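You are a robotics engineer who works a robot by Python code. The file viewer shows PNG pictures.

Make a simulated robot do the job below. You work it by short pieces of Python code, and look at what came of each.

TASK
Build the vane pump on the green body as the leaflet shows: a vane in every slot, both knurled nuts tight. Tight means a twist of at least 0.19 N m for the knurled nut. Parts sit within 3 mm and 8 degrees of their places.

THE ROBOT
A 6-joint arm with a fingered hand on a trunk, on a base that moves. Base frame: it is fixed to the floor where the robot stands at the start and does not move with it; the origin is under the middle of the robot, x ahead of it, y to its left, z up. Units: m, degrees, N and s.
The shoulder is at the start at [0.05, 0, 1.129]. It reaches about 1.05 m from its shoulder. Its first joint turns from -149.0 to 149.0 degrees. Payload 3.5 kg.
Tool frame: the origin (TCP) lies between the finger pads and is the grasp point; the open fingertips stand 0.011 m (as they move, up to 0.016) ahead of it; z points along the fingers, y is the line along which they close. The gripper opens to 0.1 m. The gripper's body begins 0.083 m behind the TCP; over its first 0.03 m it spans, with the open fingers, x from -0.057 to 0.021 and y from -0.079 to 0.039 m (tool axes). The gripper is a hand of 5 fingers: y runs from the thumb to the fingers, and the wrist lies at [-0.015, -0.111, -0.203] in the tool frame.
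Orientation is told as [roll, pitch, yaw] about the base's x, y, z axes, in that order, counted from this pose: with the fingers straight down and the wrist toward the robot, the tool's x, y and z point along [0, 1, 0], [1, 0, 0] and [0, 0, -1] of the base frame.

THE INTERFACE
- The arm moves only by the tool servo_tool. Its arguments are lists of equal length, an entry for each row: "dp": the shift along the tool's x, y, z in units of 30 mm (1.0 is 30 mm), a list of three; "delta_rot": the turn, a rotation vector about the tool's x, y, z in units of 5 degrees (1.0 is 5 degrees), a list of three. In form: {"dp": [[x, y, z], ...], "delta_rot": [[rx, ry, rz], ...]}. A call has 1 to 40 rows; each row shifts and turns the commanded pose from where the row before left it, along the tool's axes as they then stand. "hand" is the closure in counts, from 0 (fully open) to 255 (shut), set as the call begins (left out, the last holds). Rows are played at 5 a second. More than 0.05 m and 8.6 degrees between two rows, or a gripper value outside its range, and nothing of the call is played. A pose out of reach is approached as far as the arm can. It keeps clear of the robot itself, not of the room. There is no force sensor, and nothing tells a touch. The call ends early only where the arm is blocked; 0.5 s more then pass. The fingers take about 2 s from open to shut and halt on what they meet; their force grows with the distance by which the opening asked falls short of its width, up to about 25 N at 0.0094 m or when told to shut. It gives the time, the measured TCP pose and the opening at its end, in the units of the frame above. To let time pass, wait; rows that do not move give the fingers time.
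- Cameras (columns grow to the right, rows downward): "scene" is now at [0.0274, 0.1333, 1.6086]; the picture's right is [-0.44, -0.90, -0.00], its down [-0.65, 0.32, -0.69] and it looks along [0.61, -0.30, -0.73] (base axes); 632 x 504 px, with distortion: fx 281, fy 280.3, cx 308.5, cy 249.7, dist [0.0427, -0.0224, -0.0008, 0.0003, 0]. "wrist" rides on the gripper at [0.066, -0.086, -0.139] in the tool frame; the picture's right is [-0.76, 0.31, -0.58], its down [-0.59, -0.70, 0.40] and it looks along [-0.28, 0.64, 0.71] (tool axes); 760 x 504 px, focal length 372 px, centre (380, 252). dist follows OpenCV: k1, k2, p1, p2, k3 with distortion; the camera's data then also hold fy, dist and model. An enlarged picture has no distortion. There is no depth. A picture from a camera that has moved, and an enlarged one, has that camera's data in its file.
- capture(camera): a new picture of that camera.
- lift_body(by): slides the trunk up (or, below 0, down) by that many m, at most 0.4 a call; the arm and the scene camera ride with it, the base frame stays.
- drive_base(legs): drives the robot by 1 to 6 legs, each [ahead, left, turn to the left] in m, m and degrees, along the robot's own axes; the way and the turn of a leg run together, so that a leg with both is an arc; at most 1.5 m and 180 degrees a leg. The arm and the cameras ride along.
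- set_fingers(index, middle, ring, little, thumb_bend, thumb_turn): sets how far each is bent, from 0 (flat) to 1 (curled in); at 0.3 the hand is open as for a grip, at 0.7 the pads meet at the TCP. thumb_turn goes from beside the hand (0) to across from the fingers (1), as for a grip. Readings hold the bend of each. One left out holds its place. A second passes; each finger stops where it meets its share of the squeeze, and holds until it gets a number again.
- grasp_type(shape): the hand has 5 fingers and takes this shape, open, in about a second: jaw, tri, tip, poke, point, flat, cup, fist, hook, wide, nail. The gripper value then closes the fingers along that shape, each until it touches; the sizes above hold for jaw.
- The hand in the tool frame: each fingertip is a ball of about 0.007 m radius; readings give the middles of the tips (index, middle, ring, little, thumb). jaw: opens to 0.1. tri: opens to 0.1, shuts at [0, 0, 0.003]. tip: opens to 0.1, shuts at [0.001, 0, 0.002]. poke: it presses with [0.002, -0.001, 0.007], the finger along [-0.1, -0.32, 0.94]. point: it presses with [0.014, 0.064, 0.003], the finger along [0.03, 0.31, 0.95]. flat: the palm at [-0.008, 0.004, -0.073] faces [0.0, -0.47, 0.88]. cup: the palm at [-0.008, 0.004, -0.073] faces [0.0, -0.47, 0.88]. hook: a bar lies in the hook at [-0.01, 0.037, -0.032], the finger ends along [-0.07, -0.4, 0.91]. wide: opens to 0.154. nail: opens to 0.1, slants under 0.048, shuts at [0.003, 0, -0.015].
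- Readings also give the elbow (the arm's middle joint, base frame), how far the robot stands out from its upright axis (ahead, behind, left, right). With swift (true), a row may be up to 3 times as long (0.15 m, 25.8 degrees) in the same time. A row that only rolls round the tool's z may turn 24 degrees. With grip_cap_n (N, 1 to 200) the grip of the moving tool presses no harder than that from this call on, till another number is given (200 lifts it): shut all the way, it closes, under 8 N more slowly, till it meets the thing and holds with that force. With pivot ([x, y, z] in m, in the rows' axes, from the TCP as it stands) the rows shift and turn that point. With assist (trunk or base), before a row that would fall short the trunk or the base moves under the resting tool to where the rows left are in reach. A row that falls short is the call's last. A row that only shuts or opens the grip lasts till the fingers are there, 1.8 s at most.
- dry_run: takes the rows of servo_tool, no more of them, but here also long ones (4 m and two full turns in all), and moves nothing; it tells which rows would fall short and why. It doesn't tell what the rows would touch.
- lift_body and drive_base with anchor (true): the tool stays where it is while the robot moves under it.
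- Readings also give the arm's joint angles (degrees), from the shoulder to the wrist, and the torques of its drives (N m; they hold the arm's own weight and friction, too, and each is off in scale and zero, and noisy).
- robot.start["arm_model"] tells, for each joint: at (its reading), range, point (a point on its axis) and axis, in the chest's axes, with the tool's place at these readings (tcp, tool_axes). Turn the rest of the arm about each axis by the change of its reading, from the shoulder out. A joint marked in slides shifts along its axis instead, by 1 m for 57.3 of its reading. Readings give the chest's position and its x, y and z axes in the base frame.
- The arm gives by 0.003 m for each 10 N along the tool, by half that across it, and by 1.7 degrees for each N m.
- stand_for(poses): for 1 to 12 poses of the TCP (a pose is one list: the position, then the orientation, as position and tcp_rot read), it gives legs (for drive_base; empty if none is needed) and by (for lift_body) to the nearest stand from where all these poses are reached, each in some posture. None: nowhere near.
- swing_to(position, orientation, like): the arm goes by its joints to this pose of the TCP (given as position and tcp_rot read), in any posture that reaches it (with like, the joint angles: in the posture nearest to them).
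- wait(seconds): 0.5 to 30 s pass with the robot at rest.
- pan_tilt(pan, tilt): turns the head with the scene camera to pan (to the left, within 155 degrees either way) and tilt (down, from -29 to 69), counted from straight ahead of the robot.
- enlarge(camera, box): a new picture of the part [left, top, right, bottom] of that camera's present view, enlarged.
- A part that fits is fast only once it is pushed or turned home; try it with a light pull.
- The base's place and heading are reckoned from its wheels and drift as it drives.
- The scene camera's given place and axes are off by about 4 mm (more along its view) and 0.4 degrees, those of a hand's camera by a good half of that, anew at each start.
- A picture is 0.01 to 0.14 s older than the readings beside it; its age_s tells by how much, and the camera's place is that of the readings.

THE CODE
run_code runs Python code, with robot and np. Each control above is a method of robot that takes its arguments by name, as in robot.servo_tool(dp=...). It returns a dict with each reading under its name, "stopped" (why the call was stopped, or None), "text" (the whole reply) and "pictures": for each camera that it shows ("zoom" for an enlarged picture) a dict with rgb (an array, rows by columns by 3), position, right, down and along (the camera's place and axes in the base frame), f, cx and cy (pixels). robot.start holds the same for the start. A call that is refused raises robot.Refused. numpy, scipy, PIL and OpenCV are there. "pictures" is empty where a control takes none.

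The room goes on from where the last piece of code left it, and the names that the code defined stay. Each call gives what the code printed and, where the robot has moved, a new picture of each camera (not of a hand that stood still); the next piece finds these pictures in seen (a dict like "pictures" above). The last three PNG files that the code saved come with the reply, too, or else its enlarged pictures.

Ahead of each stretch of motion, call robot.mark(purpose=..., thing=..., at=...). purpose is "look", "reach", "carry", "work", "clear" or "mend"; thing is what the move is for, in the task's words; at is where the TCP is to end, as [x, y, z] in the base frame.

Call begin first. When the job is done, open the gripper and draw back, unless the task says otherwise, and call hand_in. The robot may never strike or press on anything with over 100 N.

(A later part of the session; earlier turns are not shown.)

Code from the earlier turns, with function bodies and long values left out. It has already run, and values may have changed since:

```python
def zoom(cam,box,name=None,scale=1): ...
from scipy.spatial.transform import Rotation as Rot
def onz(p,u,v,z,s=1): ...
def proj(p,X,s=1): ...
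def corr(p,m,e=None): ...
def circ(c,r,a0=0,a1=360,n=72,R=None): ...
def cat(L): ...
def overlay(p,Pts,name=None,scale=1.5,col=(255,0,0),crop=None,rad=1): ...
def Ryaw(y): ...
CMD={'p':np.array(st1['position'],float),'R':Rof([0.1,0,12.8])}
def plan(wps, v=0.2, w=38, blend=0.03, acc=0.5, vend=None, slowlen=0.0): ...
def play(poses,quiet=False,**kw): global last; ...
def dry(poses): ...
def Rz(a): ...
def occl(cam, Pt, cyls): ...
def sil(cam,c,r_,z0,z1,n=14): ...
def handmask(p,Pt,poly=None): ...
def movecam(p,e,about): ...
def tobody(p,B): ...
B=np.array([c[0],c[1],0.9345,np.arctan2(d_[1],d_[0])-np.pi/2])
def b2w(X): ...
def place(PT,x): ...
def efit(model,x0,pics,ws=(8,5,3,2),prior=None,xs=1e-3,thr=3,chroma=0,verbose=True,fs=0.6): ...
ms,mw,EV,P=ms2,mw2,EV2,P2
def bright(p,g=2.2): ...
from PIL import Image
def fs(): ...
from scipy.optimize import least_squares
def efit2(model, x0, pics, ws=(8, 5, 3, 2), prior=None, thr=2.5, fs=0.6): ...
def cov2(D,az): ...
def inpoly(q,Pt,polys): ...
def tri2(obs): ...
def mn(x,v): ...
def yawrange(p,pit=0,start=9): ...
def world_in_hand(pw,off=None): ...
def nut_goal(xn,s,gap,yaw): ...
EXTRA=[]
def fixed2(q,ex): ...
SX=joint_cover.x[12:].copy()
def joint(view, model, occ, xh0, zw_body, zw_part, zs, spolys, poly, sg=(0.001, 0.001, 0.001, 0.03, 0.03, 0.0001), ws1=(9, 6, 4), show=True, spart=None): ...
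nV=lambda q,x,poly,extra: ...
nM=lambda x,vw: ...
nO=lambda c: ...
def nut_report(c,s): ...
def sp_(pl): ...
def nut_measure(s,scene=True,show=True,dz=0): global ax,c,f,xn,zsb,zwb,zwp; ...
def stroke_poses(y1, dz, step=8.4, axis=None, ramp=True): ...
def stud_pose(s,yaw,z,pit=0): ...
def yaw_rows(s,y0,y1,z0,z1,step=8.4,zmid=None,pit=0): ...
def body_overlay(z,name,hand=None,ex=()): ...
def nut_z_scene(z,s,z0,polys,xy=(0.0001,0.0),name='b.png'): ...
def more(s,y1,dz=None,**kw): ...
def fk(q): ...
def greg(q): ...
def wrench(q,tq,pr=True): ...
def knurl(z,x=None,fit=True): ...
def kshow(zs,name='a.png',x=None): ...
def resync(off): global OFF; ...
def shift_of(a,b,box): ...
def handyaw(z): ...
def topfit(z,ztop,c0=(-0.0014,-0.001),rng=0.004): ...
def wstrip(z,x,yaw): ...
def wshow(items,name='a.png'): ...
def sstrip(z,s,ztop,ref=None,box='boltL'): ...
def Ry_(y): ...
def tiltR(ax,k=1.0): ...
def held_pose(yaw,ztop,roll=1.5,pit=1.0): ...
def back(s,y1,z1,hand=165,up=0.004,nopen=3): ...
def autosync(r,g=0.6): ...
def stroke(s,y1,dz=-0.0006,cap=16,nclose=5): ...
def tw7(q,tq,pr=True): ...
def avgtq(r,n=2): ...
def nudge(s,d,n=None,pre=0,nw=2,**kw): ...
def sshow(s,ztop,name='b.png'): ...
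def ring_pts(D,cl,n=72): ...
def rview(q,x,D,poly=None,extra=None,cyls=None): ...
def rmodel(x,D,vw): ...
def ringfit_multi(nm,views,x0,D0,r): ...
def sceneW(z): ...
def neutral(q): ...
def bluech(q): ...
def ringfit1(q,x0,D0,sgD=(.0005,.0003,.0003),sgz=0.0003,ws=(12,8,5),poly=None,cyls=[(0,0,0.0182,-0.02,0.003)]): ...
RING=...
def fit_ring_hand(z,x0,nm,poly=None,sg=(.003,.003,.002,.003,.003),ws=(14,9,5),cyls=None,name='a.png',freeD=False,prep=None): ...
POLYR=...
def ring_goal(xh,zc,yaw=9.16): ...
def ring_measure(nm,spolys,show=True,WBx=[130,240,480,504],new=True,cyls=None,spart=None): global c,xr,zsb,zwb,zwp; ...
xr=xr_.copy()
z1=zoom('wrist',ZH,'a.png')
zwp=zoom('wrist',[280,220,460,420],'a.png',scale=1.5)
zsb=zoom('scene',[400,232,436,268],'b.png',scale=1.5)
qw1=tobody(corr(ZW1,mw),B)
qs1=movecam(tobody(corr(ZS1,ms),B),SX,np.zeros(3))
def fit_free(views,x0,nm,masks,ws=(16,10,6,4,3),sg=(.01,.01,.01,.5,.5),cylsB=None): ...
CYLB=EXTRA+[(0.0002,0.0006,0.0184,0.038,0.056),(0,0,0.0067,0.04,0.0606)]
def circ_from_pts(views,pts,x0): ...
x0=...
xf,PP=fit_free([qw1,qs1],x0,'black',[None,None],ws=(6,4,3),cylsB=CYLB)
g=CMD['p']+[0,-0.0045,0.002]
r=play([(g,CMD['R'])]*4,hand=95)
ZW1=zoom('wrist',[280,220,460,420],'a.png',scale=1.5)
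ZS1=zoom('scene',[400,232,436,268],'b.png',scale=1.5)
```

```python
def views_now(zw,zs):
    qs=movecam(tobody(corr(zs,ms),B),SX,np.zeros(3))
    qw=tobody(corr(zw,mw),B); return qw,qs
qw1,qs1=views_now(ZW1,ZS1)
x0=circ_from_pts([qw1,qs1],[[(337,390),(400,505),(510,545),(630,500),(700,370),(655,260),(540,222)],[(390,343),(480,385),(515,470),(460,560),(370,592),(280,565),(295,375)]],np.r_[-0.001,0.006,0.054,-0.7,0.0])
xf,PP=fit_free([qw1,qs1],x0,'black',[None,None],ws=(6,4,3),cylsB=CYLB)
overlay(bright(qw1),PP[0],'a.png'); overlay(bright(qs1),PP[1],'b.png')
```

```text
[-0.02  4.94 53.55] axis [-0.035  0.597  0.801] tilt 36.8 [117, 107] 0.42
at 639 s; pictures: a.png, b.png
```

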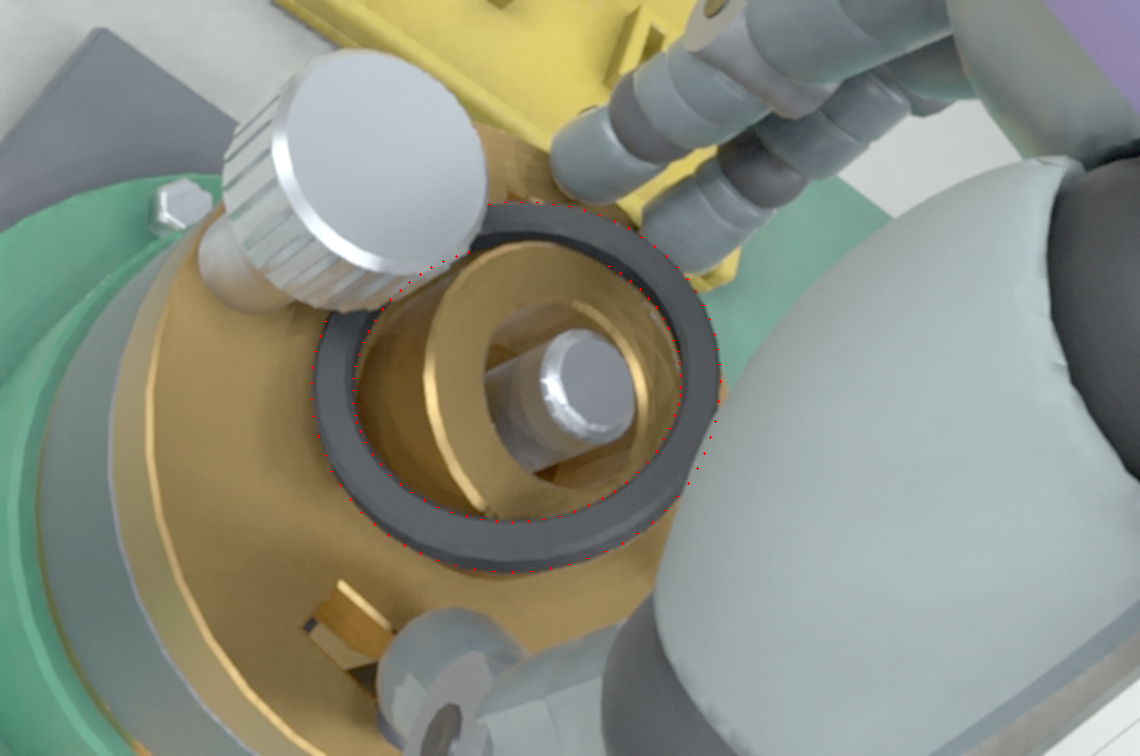

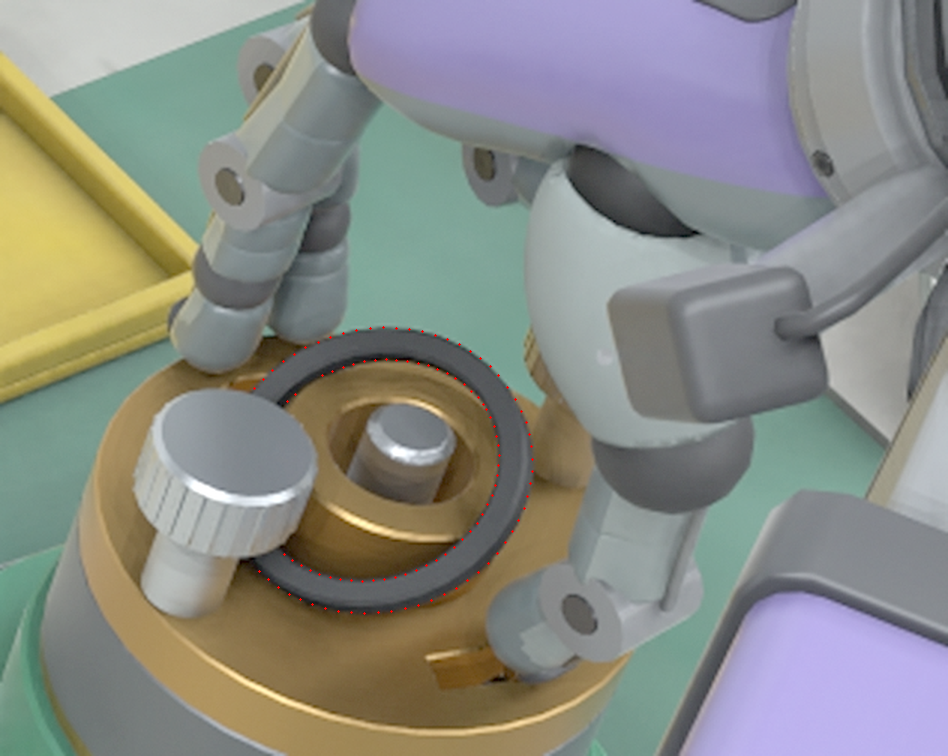

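```python
resync([0.0008,0.0006,0.0003])
TH=np.array([-0.038,0.0002,-0.0033]); R9=Ryaw(9.16)
def thumb_pose(b): return b2w(np.array(b,float))-Rz(B[3])@TH,R9
p,R=thumb_pose([0.0005,0.002,0.0706])
ps=plan([(np.r_[CMD['p'][:2]+[0,0.002],p[2]+0.003],R9),(p+[-0.004,0,0.003],R9),(p,R9)],v=0.07,blend=[0.01,0.003])
assert dry(ps).startswith('every')
robot.mark(purpose='mend',thing='black O-ring',at=p.tolist())
r=play(ps); fs()
ZW1=zoom('wrist',[250,310,410,470],'a.png',scale=1.5); ZS1=zoom('scene',[400,232,436,268],'b.png',scale=1.5)
qw1,qs1=views_now(ZW1,ZS1)
def ballpts(q,c,r=0.0072):
    v=np.array(q['position'])-c; v/=np.linalg.norm(v); a=np.cross(v,[0,0,1.]); a/=np.linalg.norm(a); b=np.cross(v,a); ph=np.linspace(0,2*np.pi,40,endpoint=False)
    return c+r*(np.cos(ph)[:,None]*a+np.sin(ph)[:,None]*b)
cb_=np.array([0.0005,0.002,0.0706])
overlay(bright(qw1),[ballpts(qw1,cb_),PP[0]],'a.png'); overlay(bright(qs1),[ballpts(qs1,cb_),PP[1]],'b.png')
```

```text
t=644.0 rows=5 pos=[0.6925, -0.1891, 1.0093] rot=[0.1, 0.5, 9.3] err_mm=[ 1.6 -1.4  1.6] err_deg=[0.02 0.51 0.14] w=0.0617 stop=None
   q=[55.2, 90.3, 0.0, 5.7, 30.1, -68.6, -57.4] tq=[0.8, 21.15, 0.56, -0.52, 0.72, 0.67, -0.14] chestz=1.2095
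644.0 w 0.0617 [0.45, 0.45, 0.94, 0.96, 0.45, 0.99] [0.0095, 0.0388, 0.0043] [0.0005, -0.0401, 0.0027]
at 644 s; pictures: scene, wrist, a.png, b.png
```

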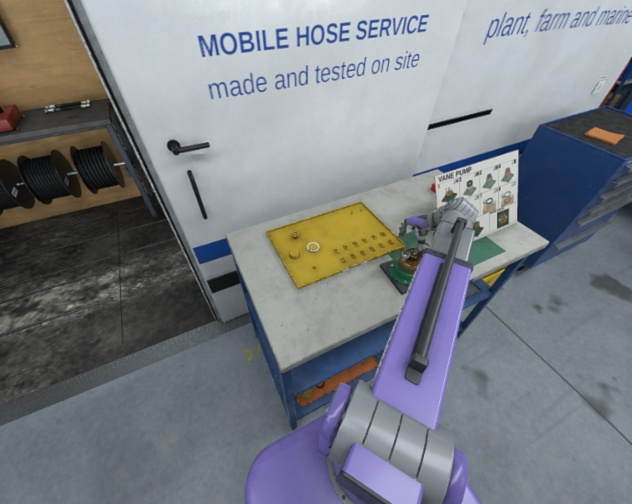

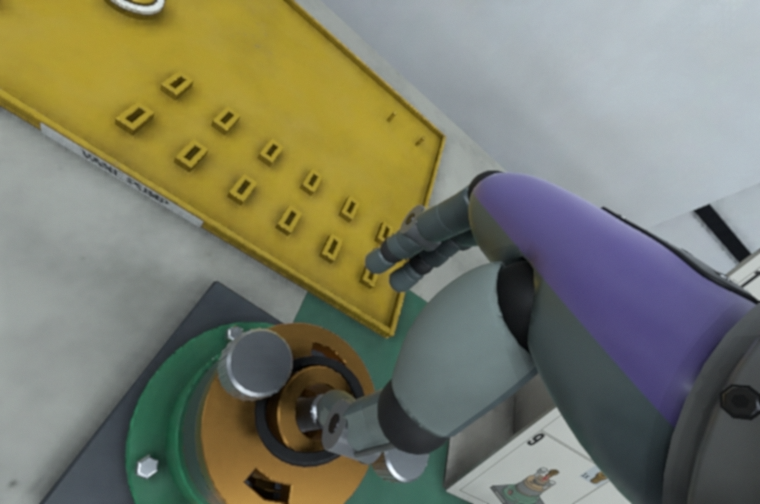

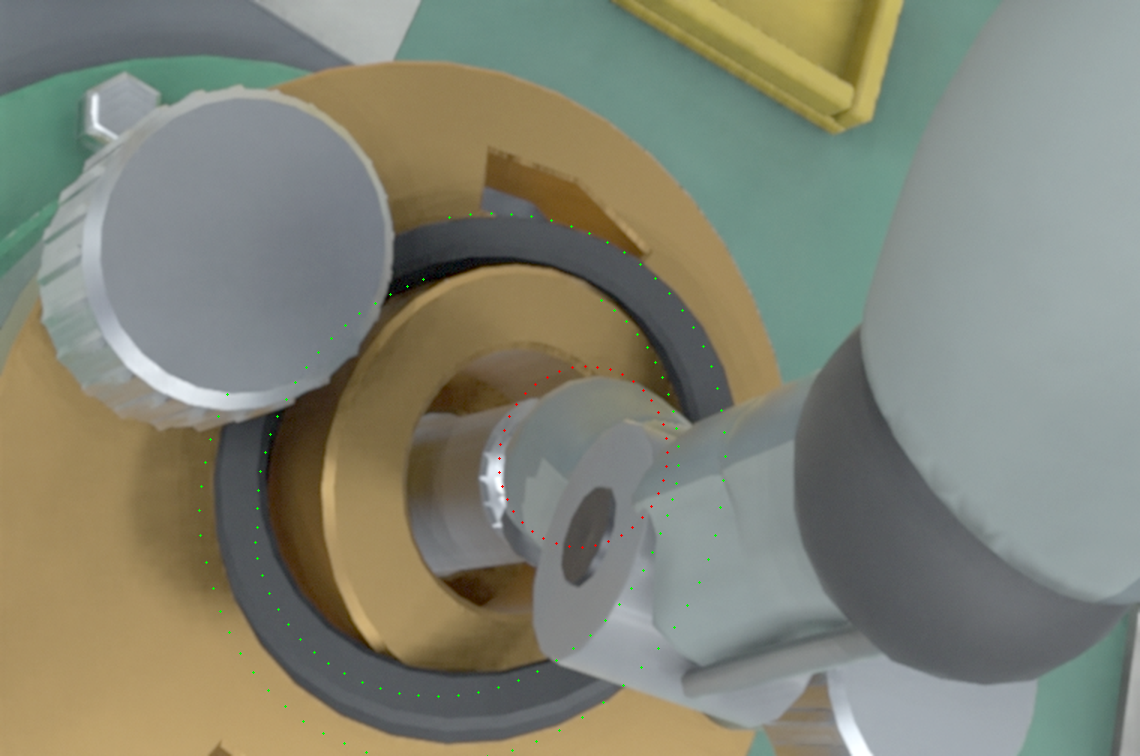

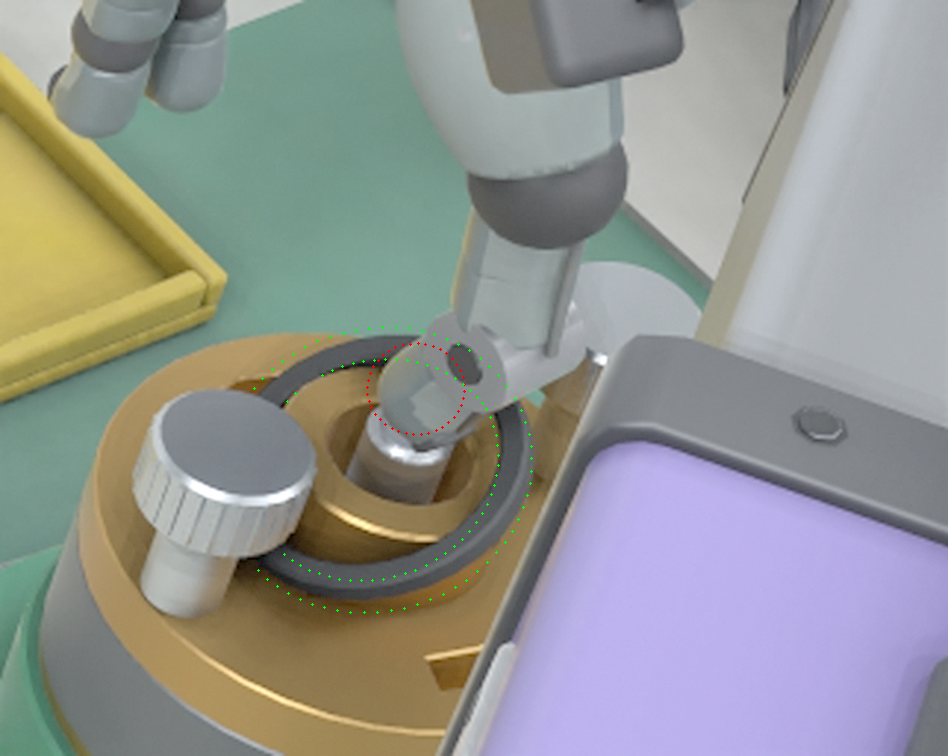

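```python
mW=[np.array([(335,245),(470,262),(540,240),(760,100),(760,504),(450,504),(355,440),(335,350)])]
mS=[np.array([(250,240),(300,200),(300,0),(632,0),(632,504),(330,504),(400,250),(330,290),(270,300)])]
x0=circ_from_pts([qw1,qs1],[[(240,480),(290,640),(450,707),(560,690),(705,400),(640,280),(500,238)],[(390,348),(300,375),(515,450),(460,545),(370,580),(290,565)]],np.r_[0.001,0.004,0.054,-0.5,0.1])
xf,PP=fit_free([qw1,qs1],x0,'black',[mW,mS],ws=(8,6,4,3),cylsB=CYLB)
cb_=np.array([-0.0012,0.0013,0.0705])
overlay(bright(qw1),[ballpts(qw1,cb_,.0076),PP[0]],'a.png'); overlay(bright(qs1),[ballpts(qs1,cb_,.0076),PP[1]],'b.png')
```

```text
[ 1.67  3.48 52.43] axis [0.084 0.502 0.861] tilt 30.6 [77, 70] 0.55
at 644 s; pictures: a.png, b.png
```

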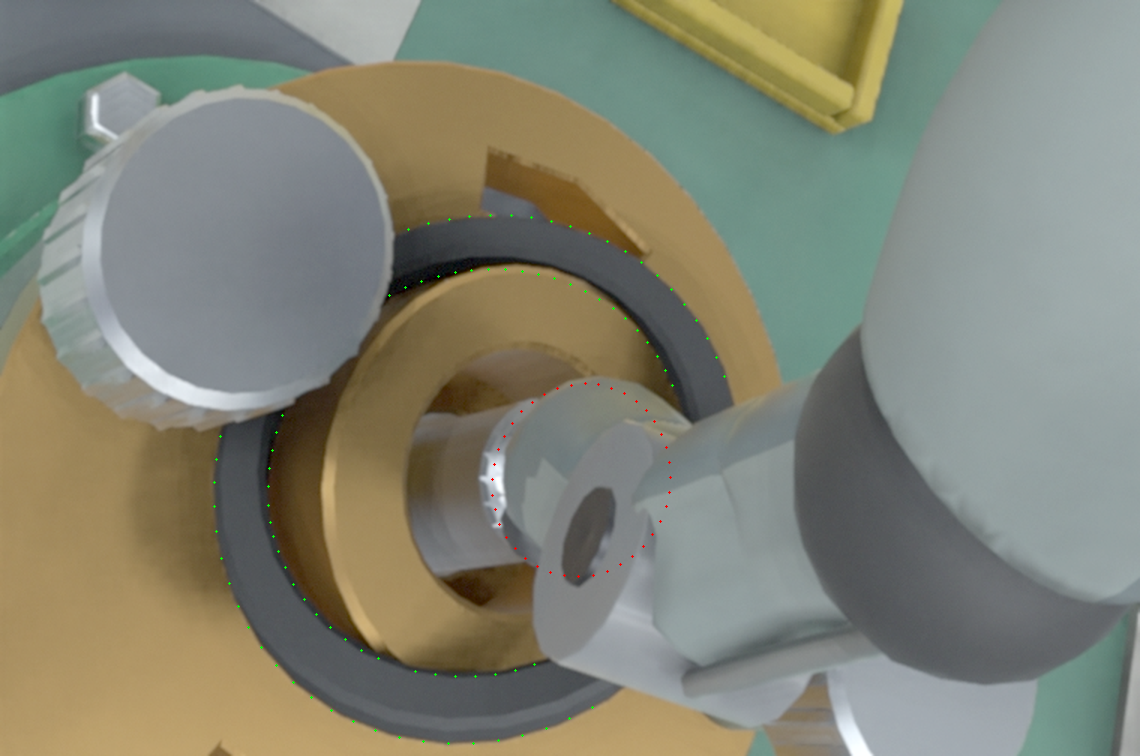

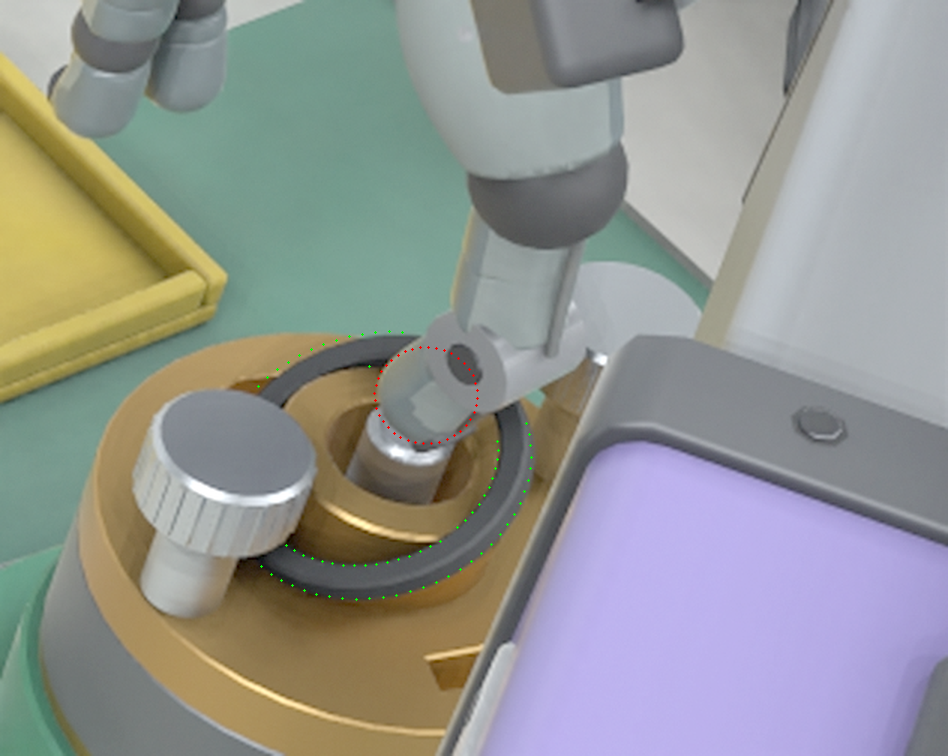

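```python
r=robot.wait(seconds=4); print(r['time_s'])
ZW1=zoom('wrist',[250,310,410,470]); ZS1=zoom('scene',[400,232,436,268]); qw1,qs1=views_now(ZW1,ZS1)
xf,PP=fit_free([qw1,qs1],xf,'black',[mW,mS],ws=(16,10,6,4,3),cylsB=CYLB)
overlay(bright(qw1),PP[0],'a.png'); overlay(bright(qs1),PP[1],'b.png')
```

```text
648.0
[ 1.57  3.44 52.51] axis [0.088 0.506 0.858] tilt 30.9 [79, 72] 0.5
at 648 s; pictures: scene, wrist, a.png, b.png
```

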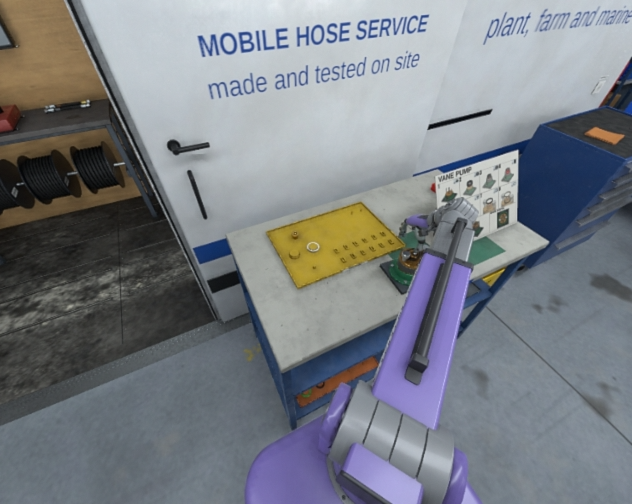

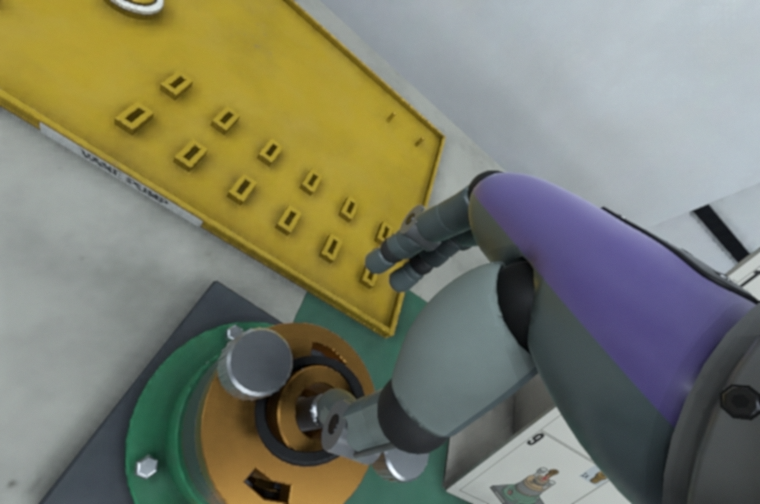

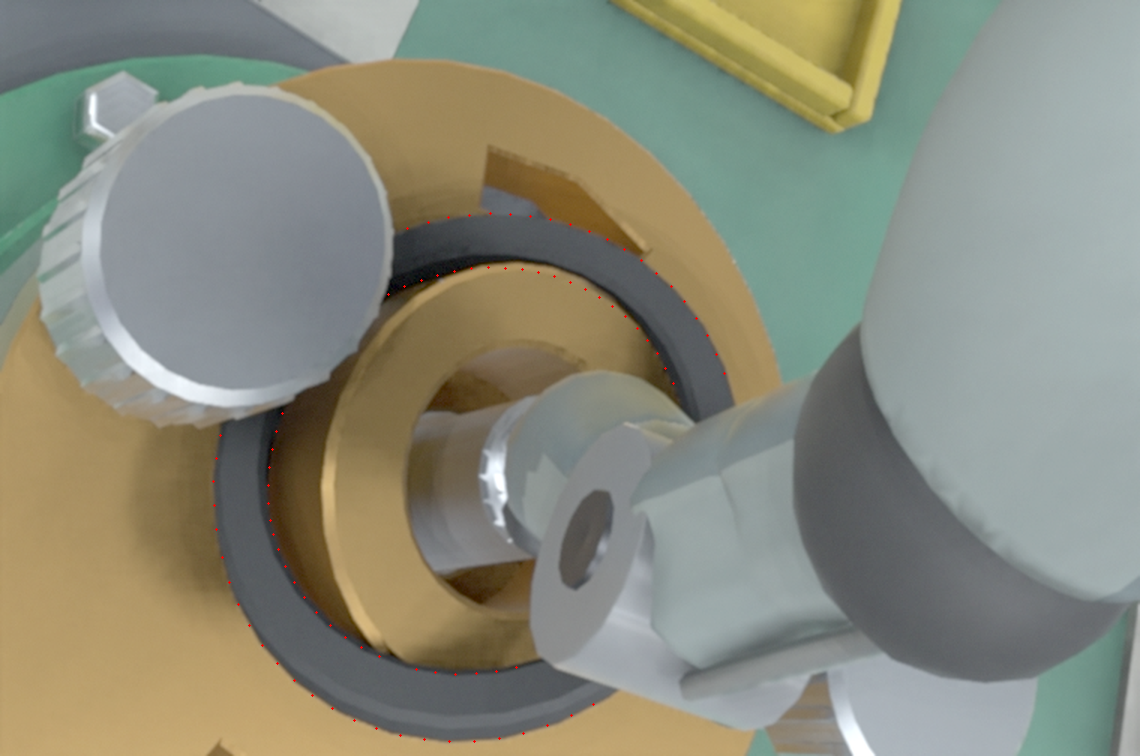

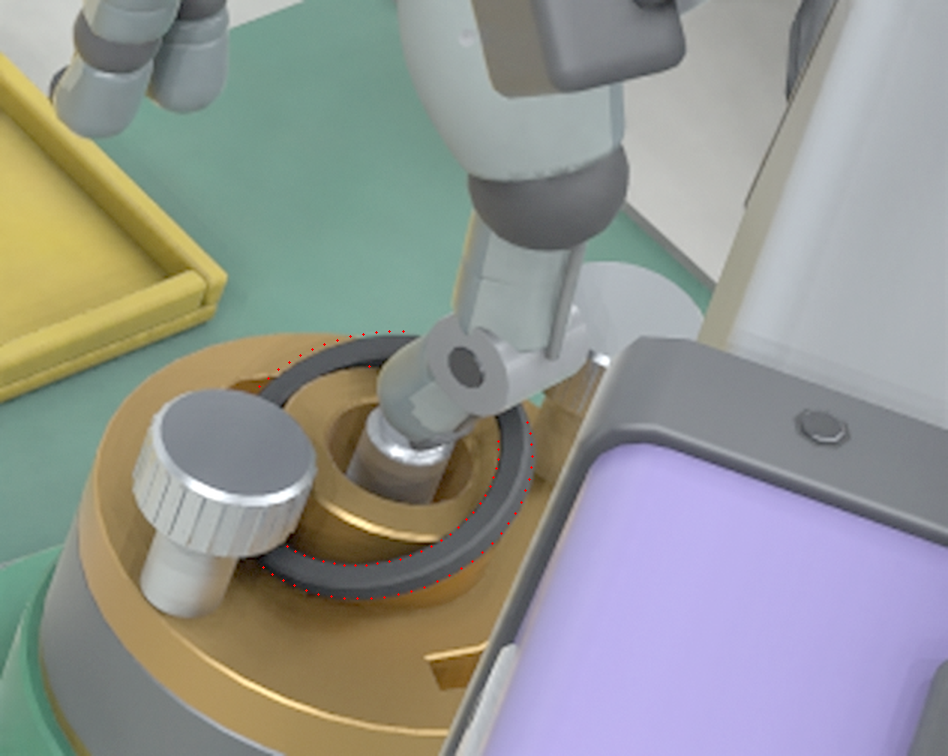

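```python
TH=np.array([-0.0393,-0.0005,-0.0034])
way=[(-0.8,-1.5,69.8),(-0.8,-4.5,69.0),(-0.9,-6.5,68.6),(-1.0,-8.5,68.0),(-1.1,-10.3,67.3),(-1.2,-11.7,66.7),(-1.2,-12.8,66.0)]
ps=[thumb_pose(np.array(w_)*1e-3) for w_ in way]
assert dry(ps).startswith('every')
robot.mark(purpose='mend',thing='black O-ring',at=ps[-1][0].tolist())
r=play(ps); tw7(r['joint angles'],r['joint torques']); fs()
ZW1=zoom('wrist',[250,310,410,470],'a.png',scale=1.5); ZS1=zoom('scene',[400,232,436,268],'b.png',scale=1.5)
```

```text
t=649.7 rows=7 pos=[0.6918, -0.2042, 1.0035] rot=[0.1, 0.4, 9.3] err_mm=[-1.  -2.5  0.3] err_deg=[0.03 0.41 0.14] w=0.062 stop=None
   q=[56.2, 89.8, 0.0, 6.2, 30.6, -68.6, -58.5] tq=[0.05, 21.02, 0.35, -0.35, 0.54, 0.47, -0.07] chestz=1.2095
   F tool [-0.   0.3  2.9] d7 -0.05 twist(j7) -0.05 Mz -0.05
649.7 w 0.062 [0.45, 0.45, 0.94, 0.96, 0.45, 1.0] [0.0095, 0.0388, 0.0043] [0.0004, -0.0393, 0.0027]
at 650 s; pictures: scene, wrist, a.png, b.png
```

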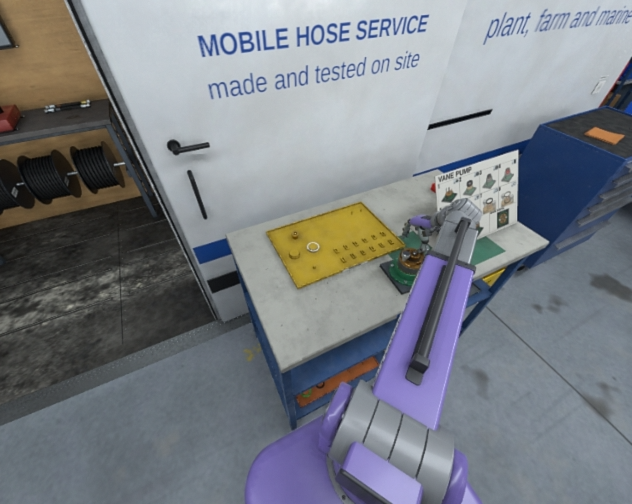

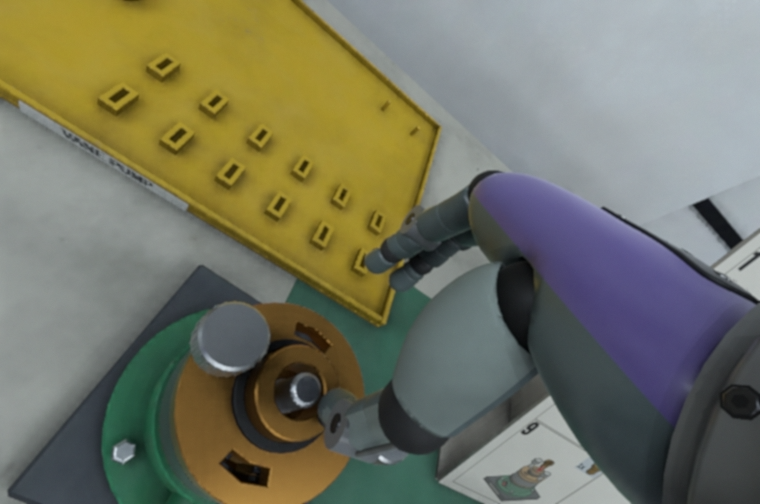

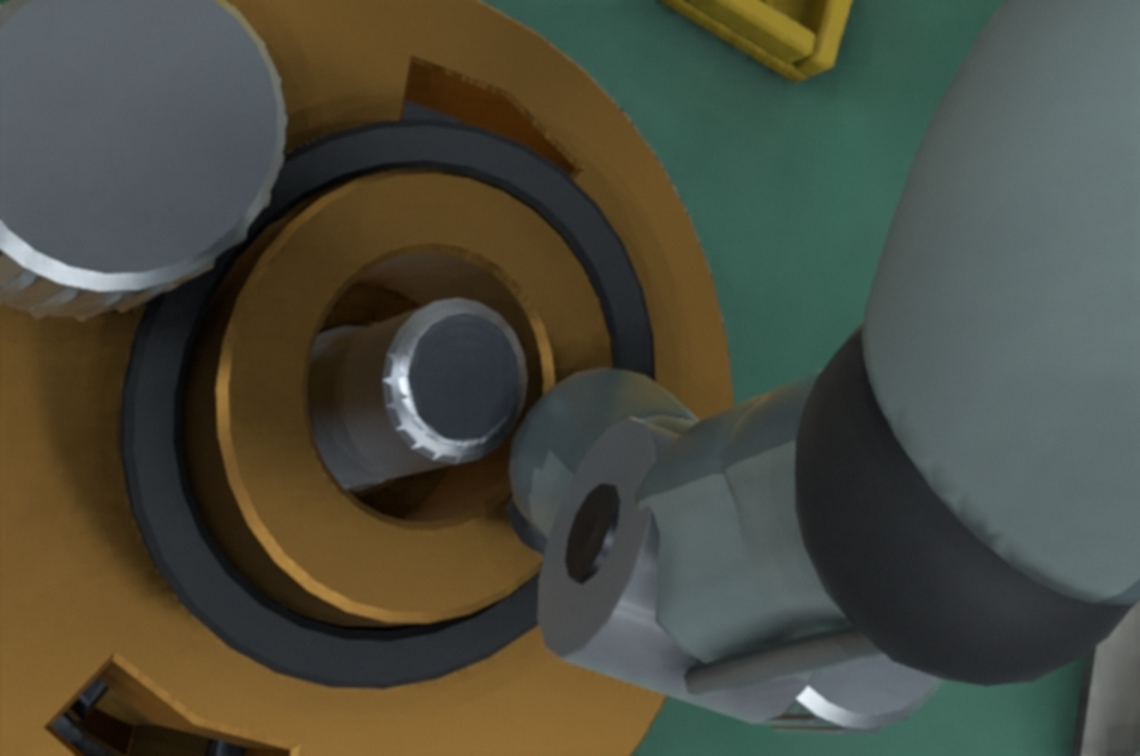

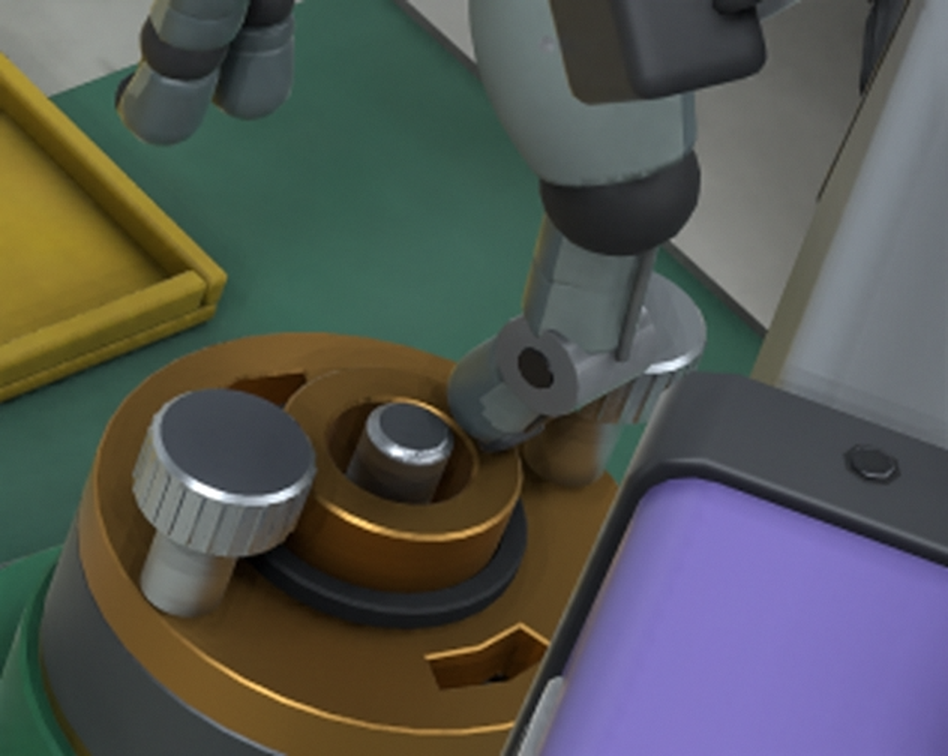

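```python
ZW1=zoom('wrist',[220,300,380,460]); ZS1=zoom('scene',[400,232,436,268]); qw1,qs1=views_now(ZW1,ZS1)
mW=[np.array([(400,260),(560,230),(760,100),(760,504),(430,504)])]
mS=[np.array([(295,250),(330,200),(330,0),(632,0),(632,504),(350,504),(410,300),(340,305),(305,295)])]
xf,PP=fit_free([qw1,qs1],np.r_[0.0002,0.0006,0.0404,0,0,0],'black',[mW,mS],ws=(10,6,4,3),cylsB=CYLB,sg=(.002,.002,.003,.1,.1))
overlay(bright(qw1),PP[0],'a.png'); overlay(bright(qs1),PP[1],'b.png')
```

```text
[ 1.91 -1.12 38.43] axis [0.031 0.075 0.997] tilt 4.7 [23, 35] 0.49
at 654 s; pictures: a.png, b.png
```

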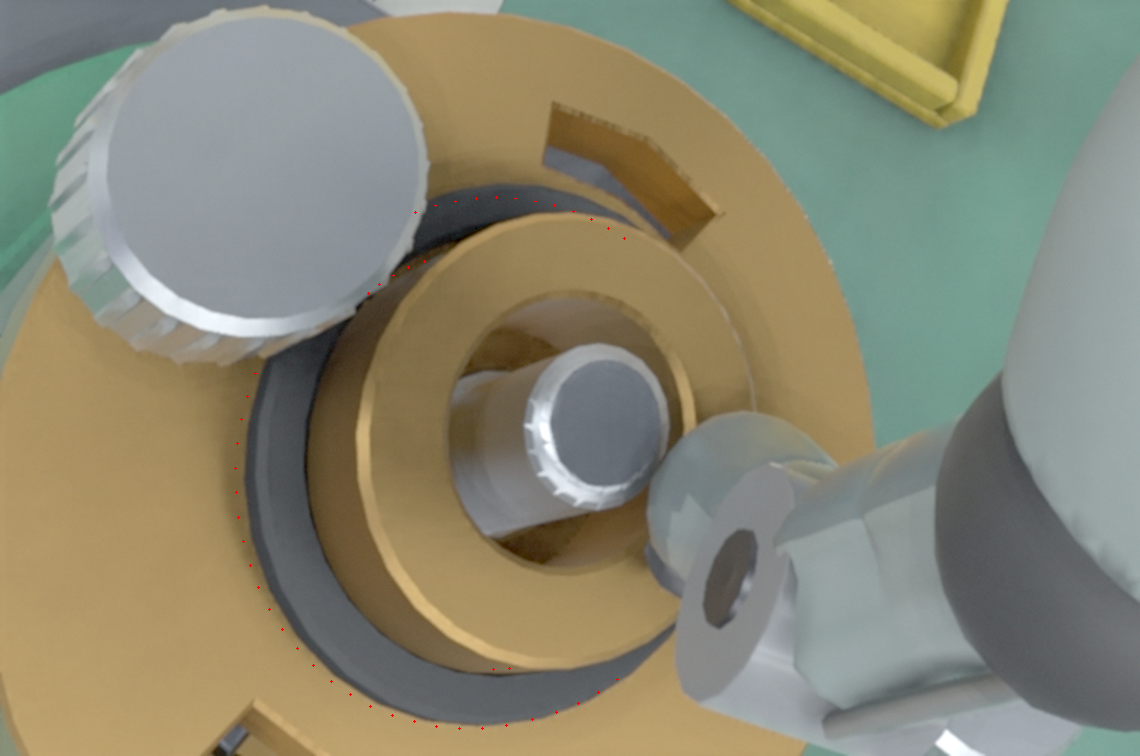

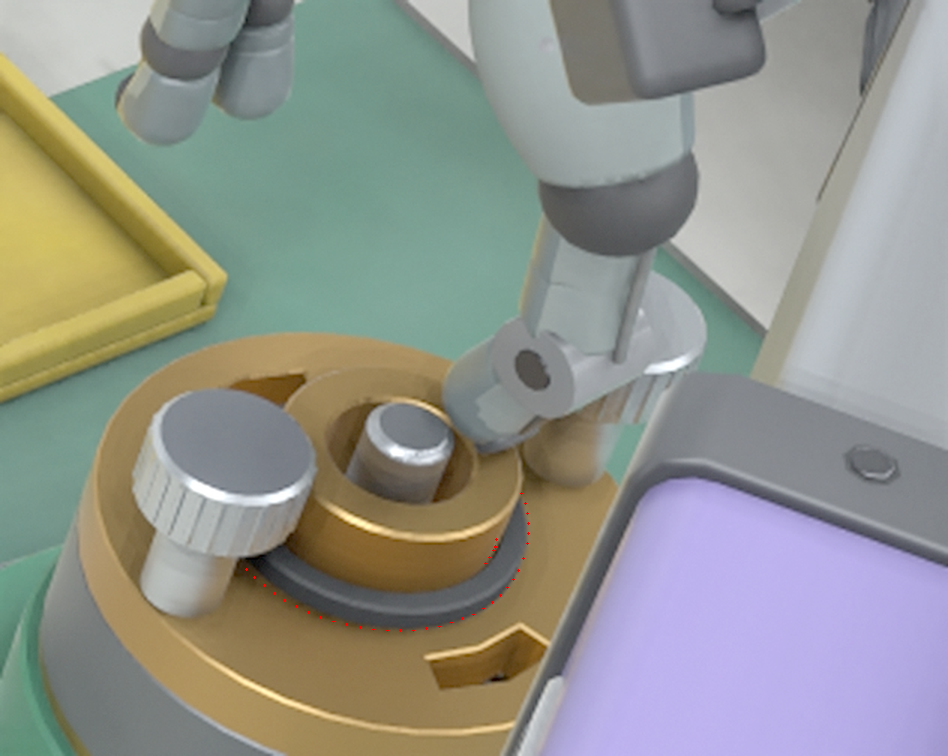

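```python
def tie_cam(q0,masks,ex,ws=(16,10,6,4,3),sg=(.002,.004)):
    e=np.zeros(6); about=np.array(q0['position'])
    for w in ws:
        q=movecam(q0,e,about); Pw,Tw,rw=fixed2(q,ex); mk=~inpoly(q,Pw,masks) if masks else np.ones(len(Pw),bool)
        e=efit2(lambda e,k:(movecam(q0,e,about),Pw[mk],Tw[mk],rw[mk]),e,[0],ws=(w,),prior=lambda e:e/np.r_[[sg[0]]*3,[sg[1]]*3],thr=1.5)
    print('cam',(e[:3]*1e3).round(2),np.degrees(e[3:]).round(2),efit.n,round(efit.med,2)); return movecam(q0,e,about),Pw[mk]
exr=[(0.0002,0.0006,0.0245,0.038,0.043)]
qw2,Pw_=tie_cam(qw1,mW,exr); qs2,Ps_=tie_cam(qs1,mS,exr,ws=(6,4,3),sg=(.001,.001))
xf,PP=fit_free([qw2,qs2],np.r_[0.0002,0.0006,0.0404,0,0,0],'black',[mW,mS],ws=(8,5,4,3),cylsB=CYLB,sg=(.001,.001,.003,.1,.1))
overlay(bright(qw2),[PP[0],Pw_],'a.png'); overlay(bright(qs2),[PP[1],Ps_],'b.png')
```

```text
cam [-0.74  1.44 -1.61] [-0.12 -0.01  0.  ] [75] 0.43
cam [-0.14  0.36  0.11] [-0.01 -0.    0.  ] [107] 0.34
[ 1.07  0.55 40.88] axis [-0.017  0.01   1.   ] tilt 1.1 [70, 59] 0.47
at 654 s; pictures: a.png, b.png
```

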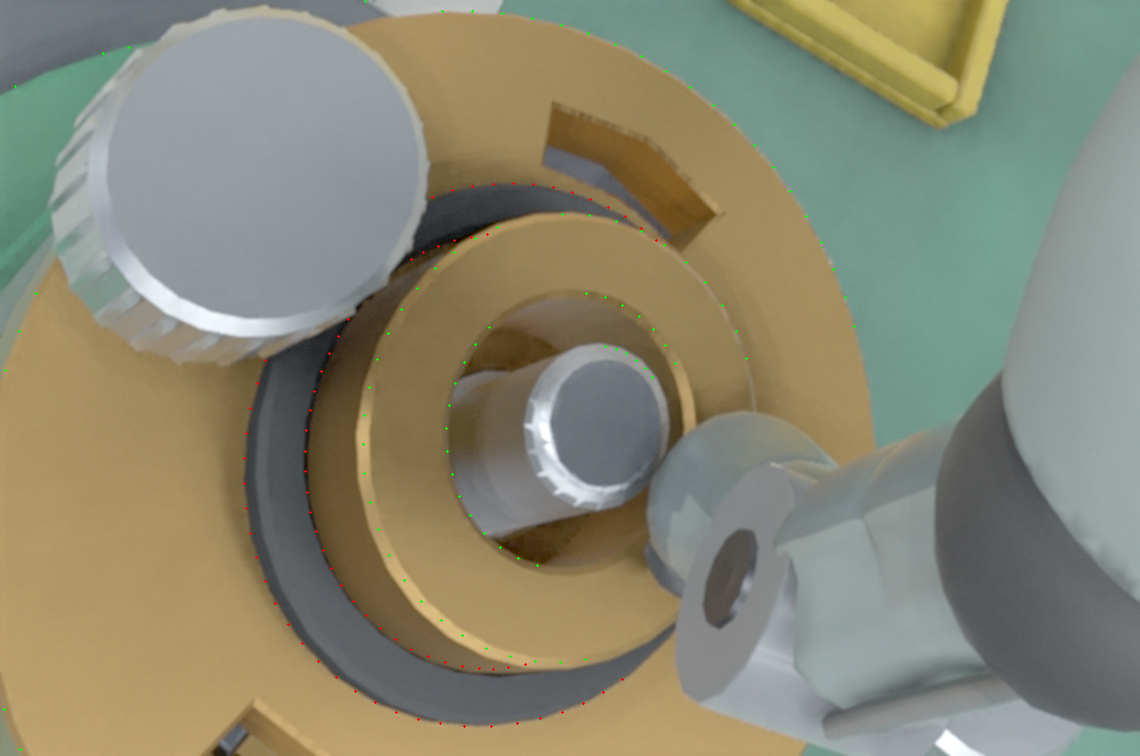

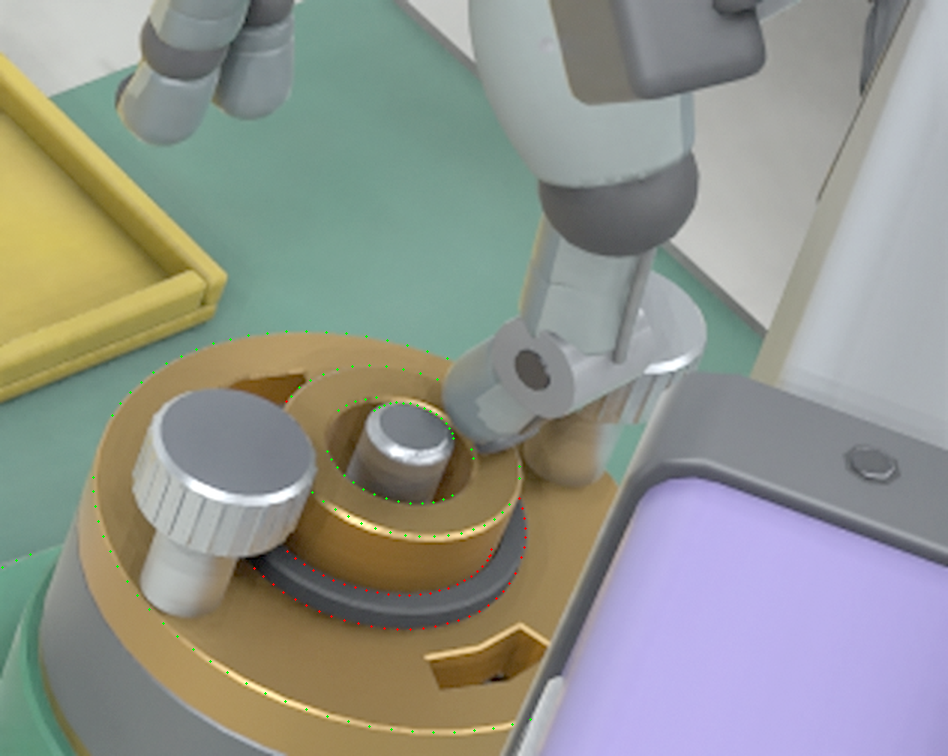

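```python
sc=robot.capture(camera='scene')['pictures']['scene']
Image.fromarray(sc['rgb']).resize((1264,1008),Image.LANCZOS).save('a.png')
uv=proj(sc,P['bush']); uw=proj(sc,RING['white'][0]); print(uv,uw)
zb=zoom('scene',[uv[0]-20,uv[1]-14,uv[0]+20,uv[1]+18],'b.png',1.5)
zt=zoom('scene',[uv[0]-45,uv[1]-30,uv[0]+60,uv[1]+54],'c.png',1.5)
print(zb['rgb'].shape, zb['f'])
```

```text
[292.6839 232.6601] [310.7159 246.2898]
(504, 632, 3) 4270.7
at 657 s; pictures: a.png, b.png, c.png
```

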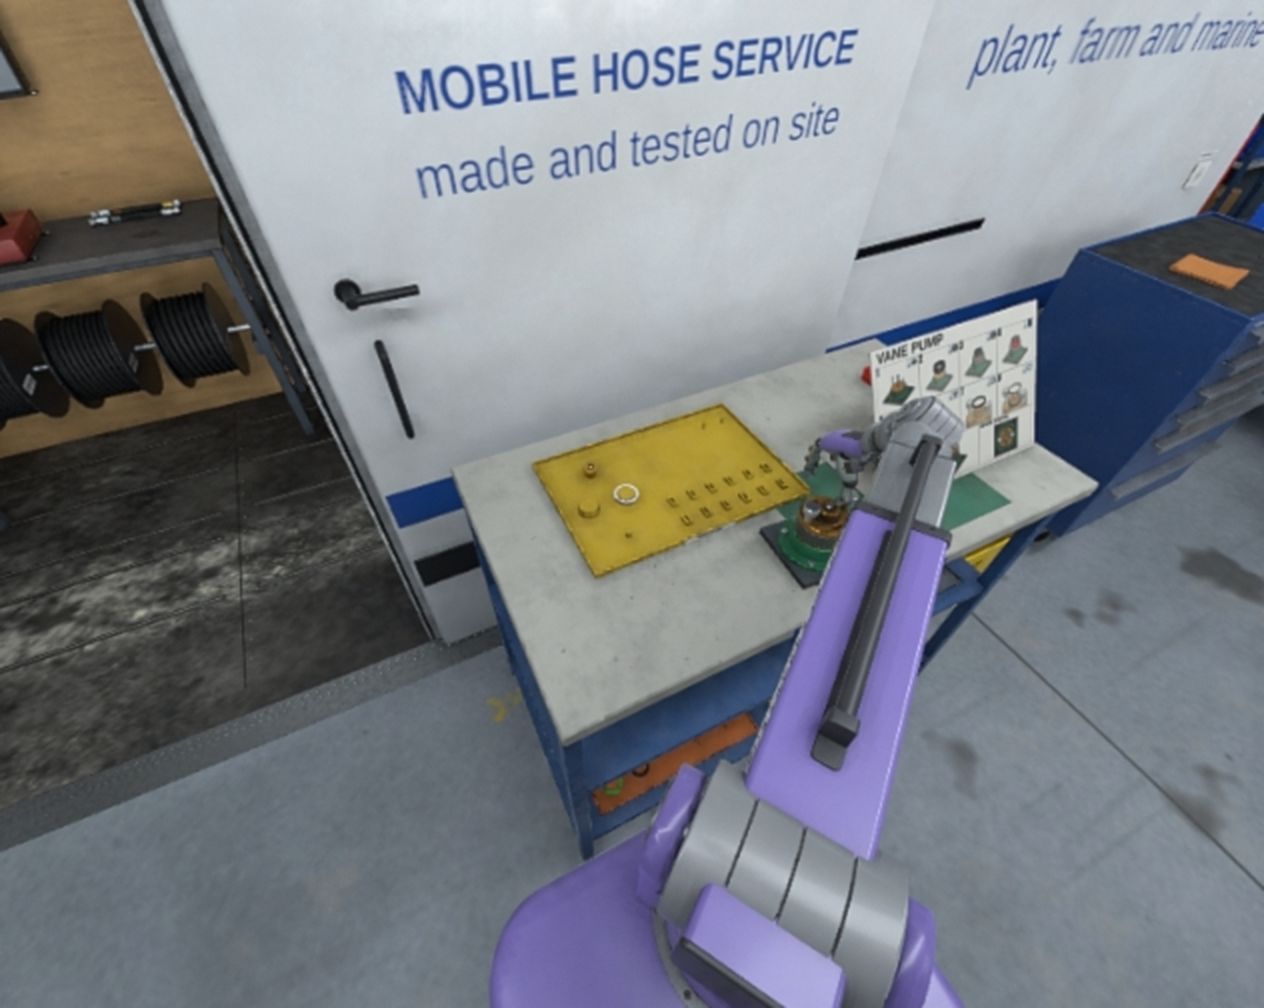

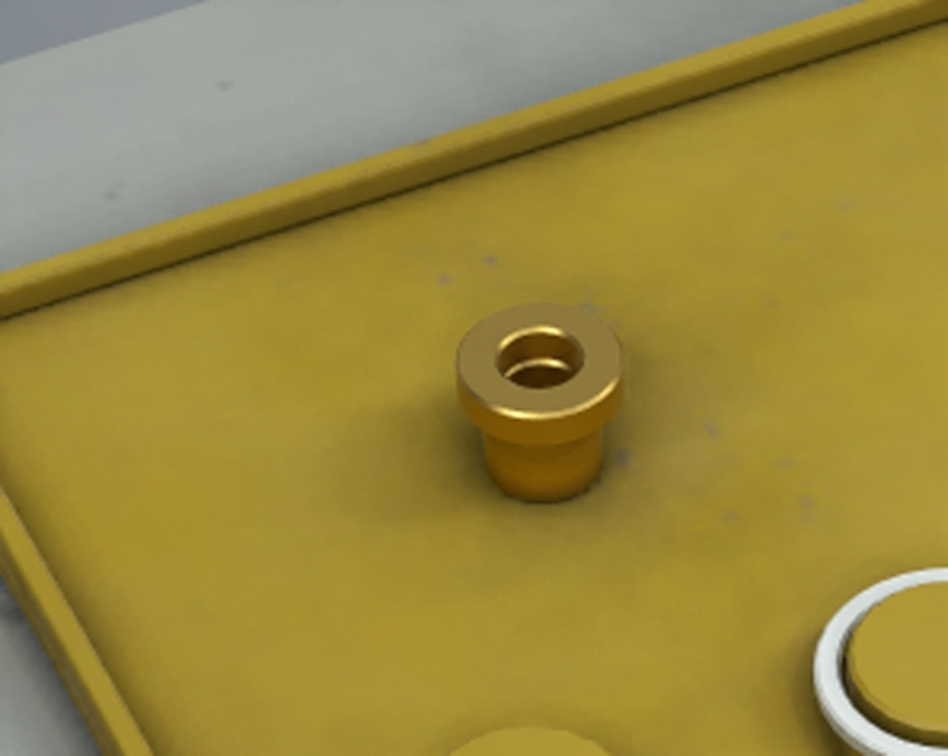

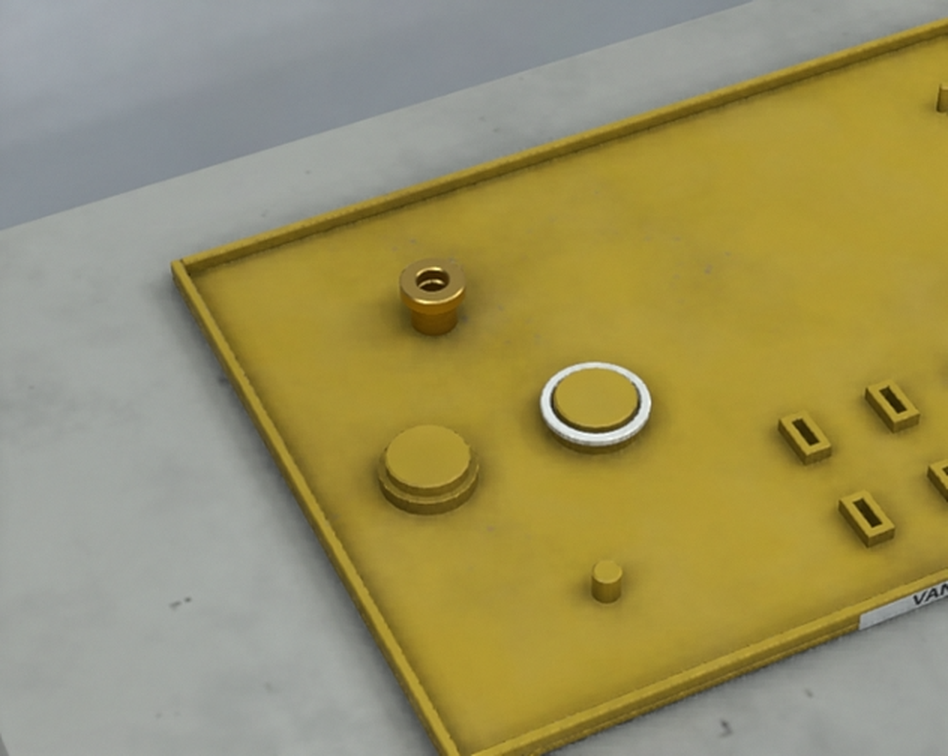

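```python
def bush_pts(D,cl):
    rf,hf,rs,H,ri=D; az=np.degrees(np.arctan2(cl[1],cl[0])); ch=0.0003
    L=[(circ([0,0,-ch],rf-ch,az+95,az+265,n=22),0),(circ([0,0,-ch],rf-ch,az-45,az+45,n=10),1),(circ([0,0,-hf+ch],rf-ch,az-80,az+80,n=18),0),(sil(cl,[0,0],rf,-hf+.001,-.001,n=6),0),
       (sil(cl,[0,0],rs,-H+.001,-hf-.002,n=12),0),(circ([0,0,-H+ch],rs-ch,az-75,az+75,n=12),0),(circ([0,0,-ch],ri+ch,az-85,az+85,n=14),0),(circ([0,0,-ch],ri+ch,az+135,az+225,n=8),1)]
    Pt,T=cat([l[0] for l in L]); return Pt,T,np.concatenate([np.full(len(l[0][0]),bool(l[1])) for l in L])
def bview(q,x,D,poly=None,extra=None,cyls=None):
    cl=Rot.from_euler('xyz',x[3:6]).as_matrix().T@(np.array(q['position'])-x[:3]); Pt,T,rg=bush_pts(D,cl)
    mk=~occl(cl,Pt,[(0,0,D[0]+0.0005,-D[1]+0.0002,-0.0003)])|(Pt[:,2]>-D[1]-0.0005)
    Pw=place((Pt,T),x)[0]
    if poly is not None: mk&=handmask(q,Pw,poly)
    if extra is not None: mk&=extra(Pw)
    if cyls: mk&=~occl(np.array(q['position']),Pw,cyls)
    return q,cl,mk
def bmodel(x,D,vw):
    q,cl,mk=vw; Pt,T,rg=bush_pts(D,cl); return (q,*place((Pt[mk],T[mk]),x),rg[mk])
qb=sceneW(zb)
ZF=0.8835
top=onz(qb,541/1.5,358/1.5,ZF+0.026); print(top)
def unp(y): return np.r_[y[0],y[1],ZF+y[5],0,0,0],y[2:7]
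y=np.r_[top[0],top[1],0.014,0.006,0.0105,0.026,0.0072]
for it in range(2):
    vw=bview(qb,*unp(y))
    y=efit2(lambda y,v:bmodel(*unp(y),v),y,[vw],ws=(8,5,3) if it==0 else (3,2),thr=1.2)
print((y*1e3).round(2),efit.n,efit.med,(efit.sd*1e3).round(2))
_,Pt,T,rg=bmodel(*unp(y),vw); overlay(qb,[Pt[~rg],Pt[rg]],'a.png',scale=3,crop=(800,500,1400,1100))
YB=y.copy()
```

```text
[0.9267 0.1612 0.9095]
[926.02 161.58  14.85   1.48  10.59  26.87   7.42] [99] 0.2862005583986188 [0.22 0.07 0.07 0.17 0.1  0.22 0.09]
at 657 s; pictures: a.png
```

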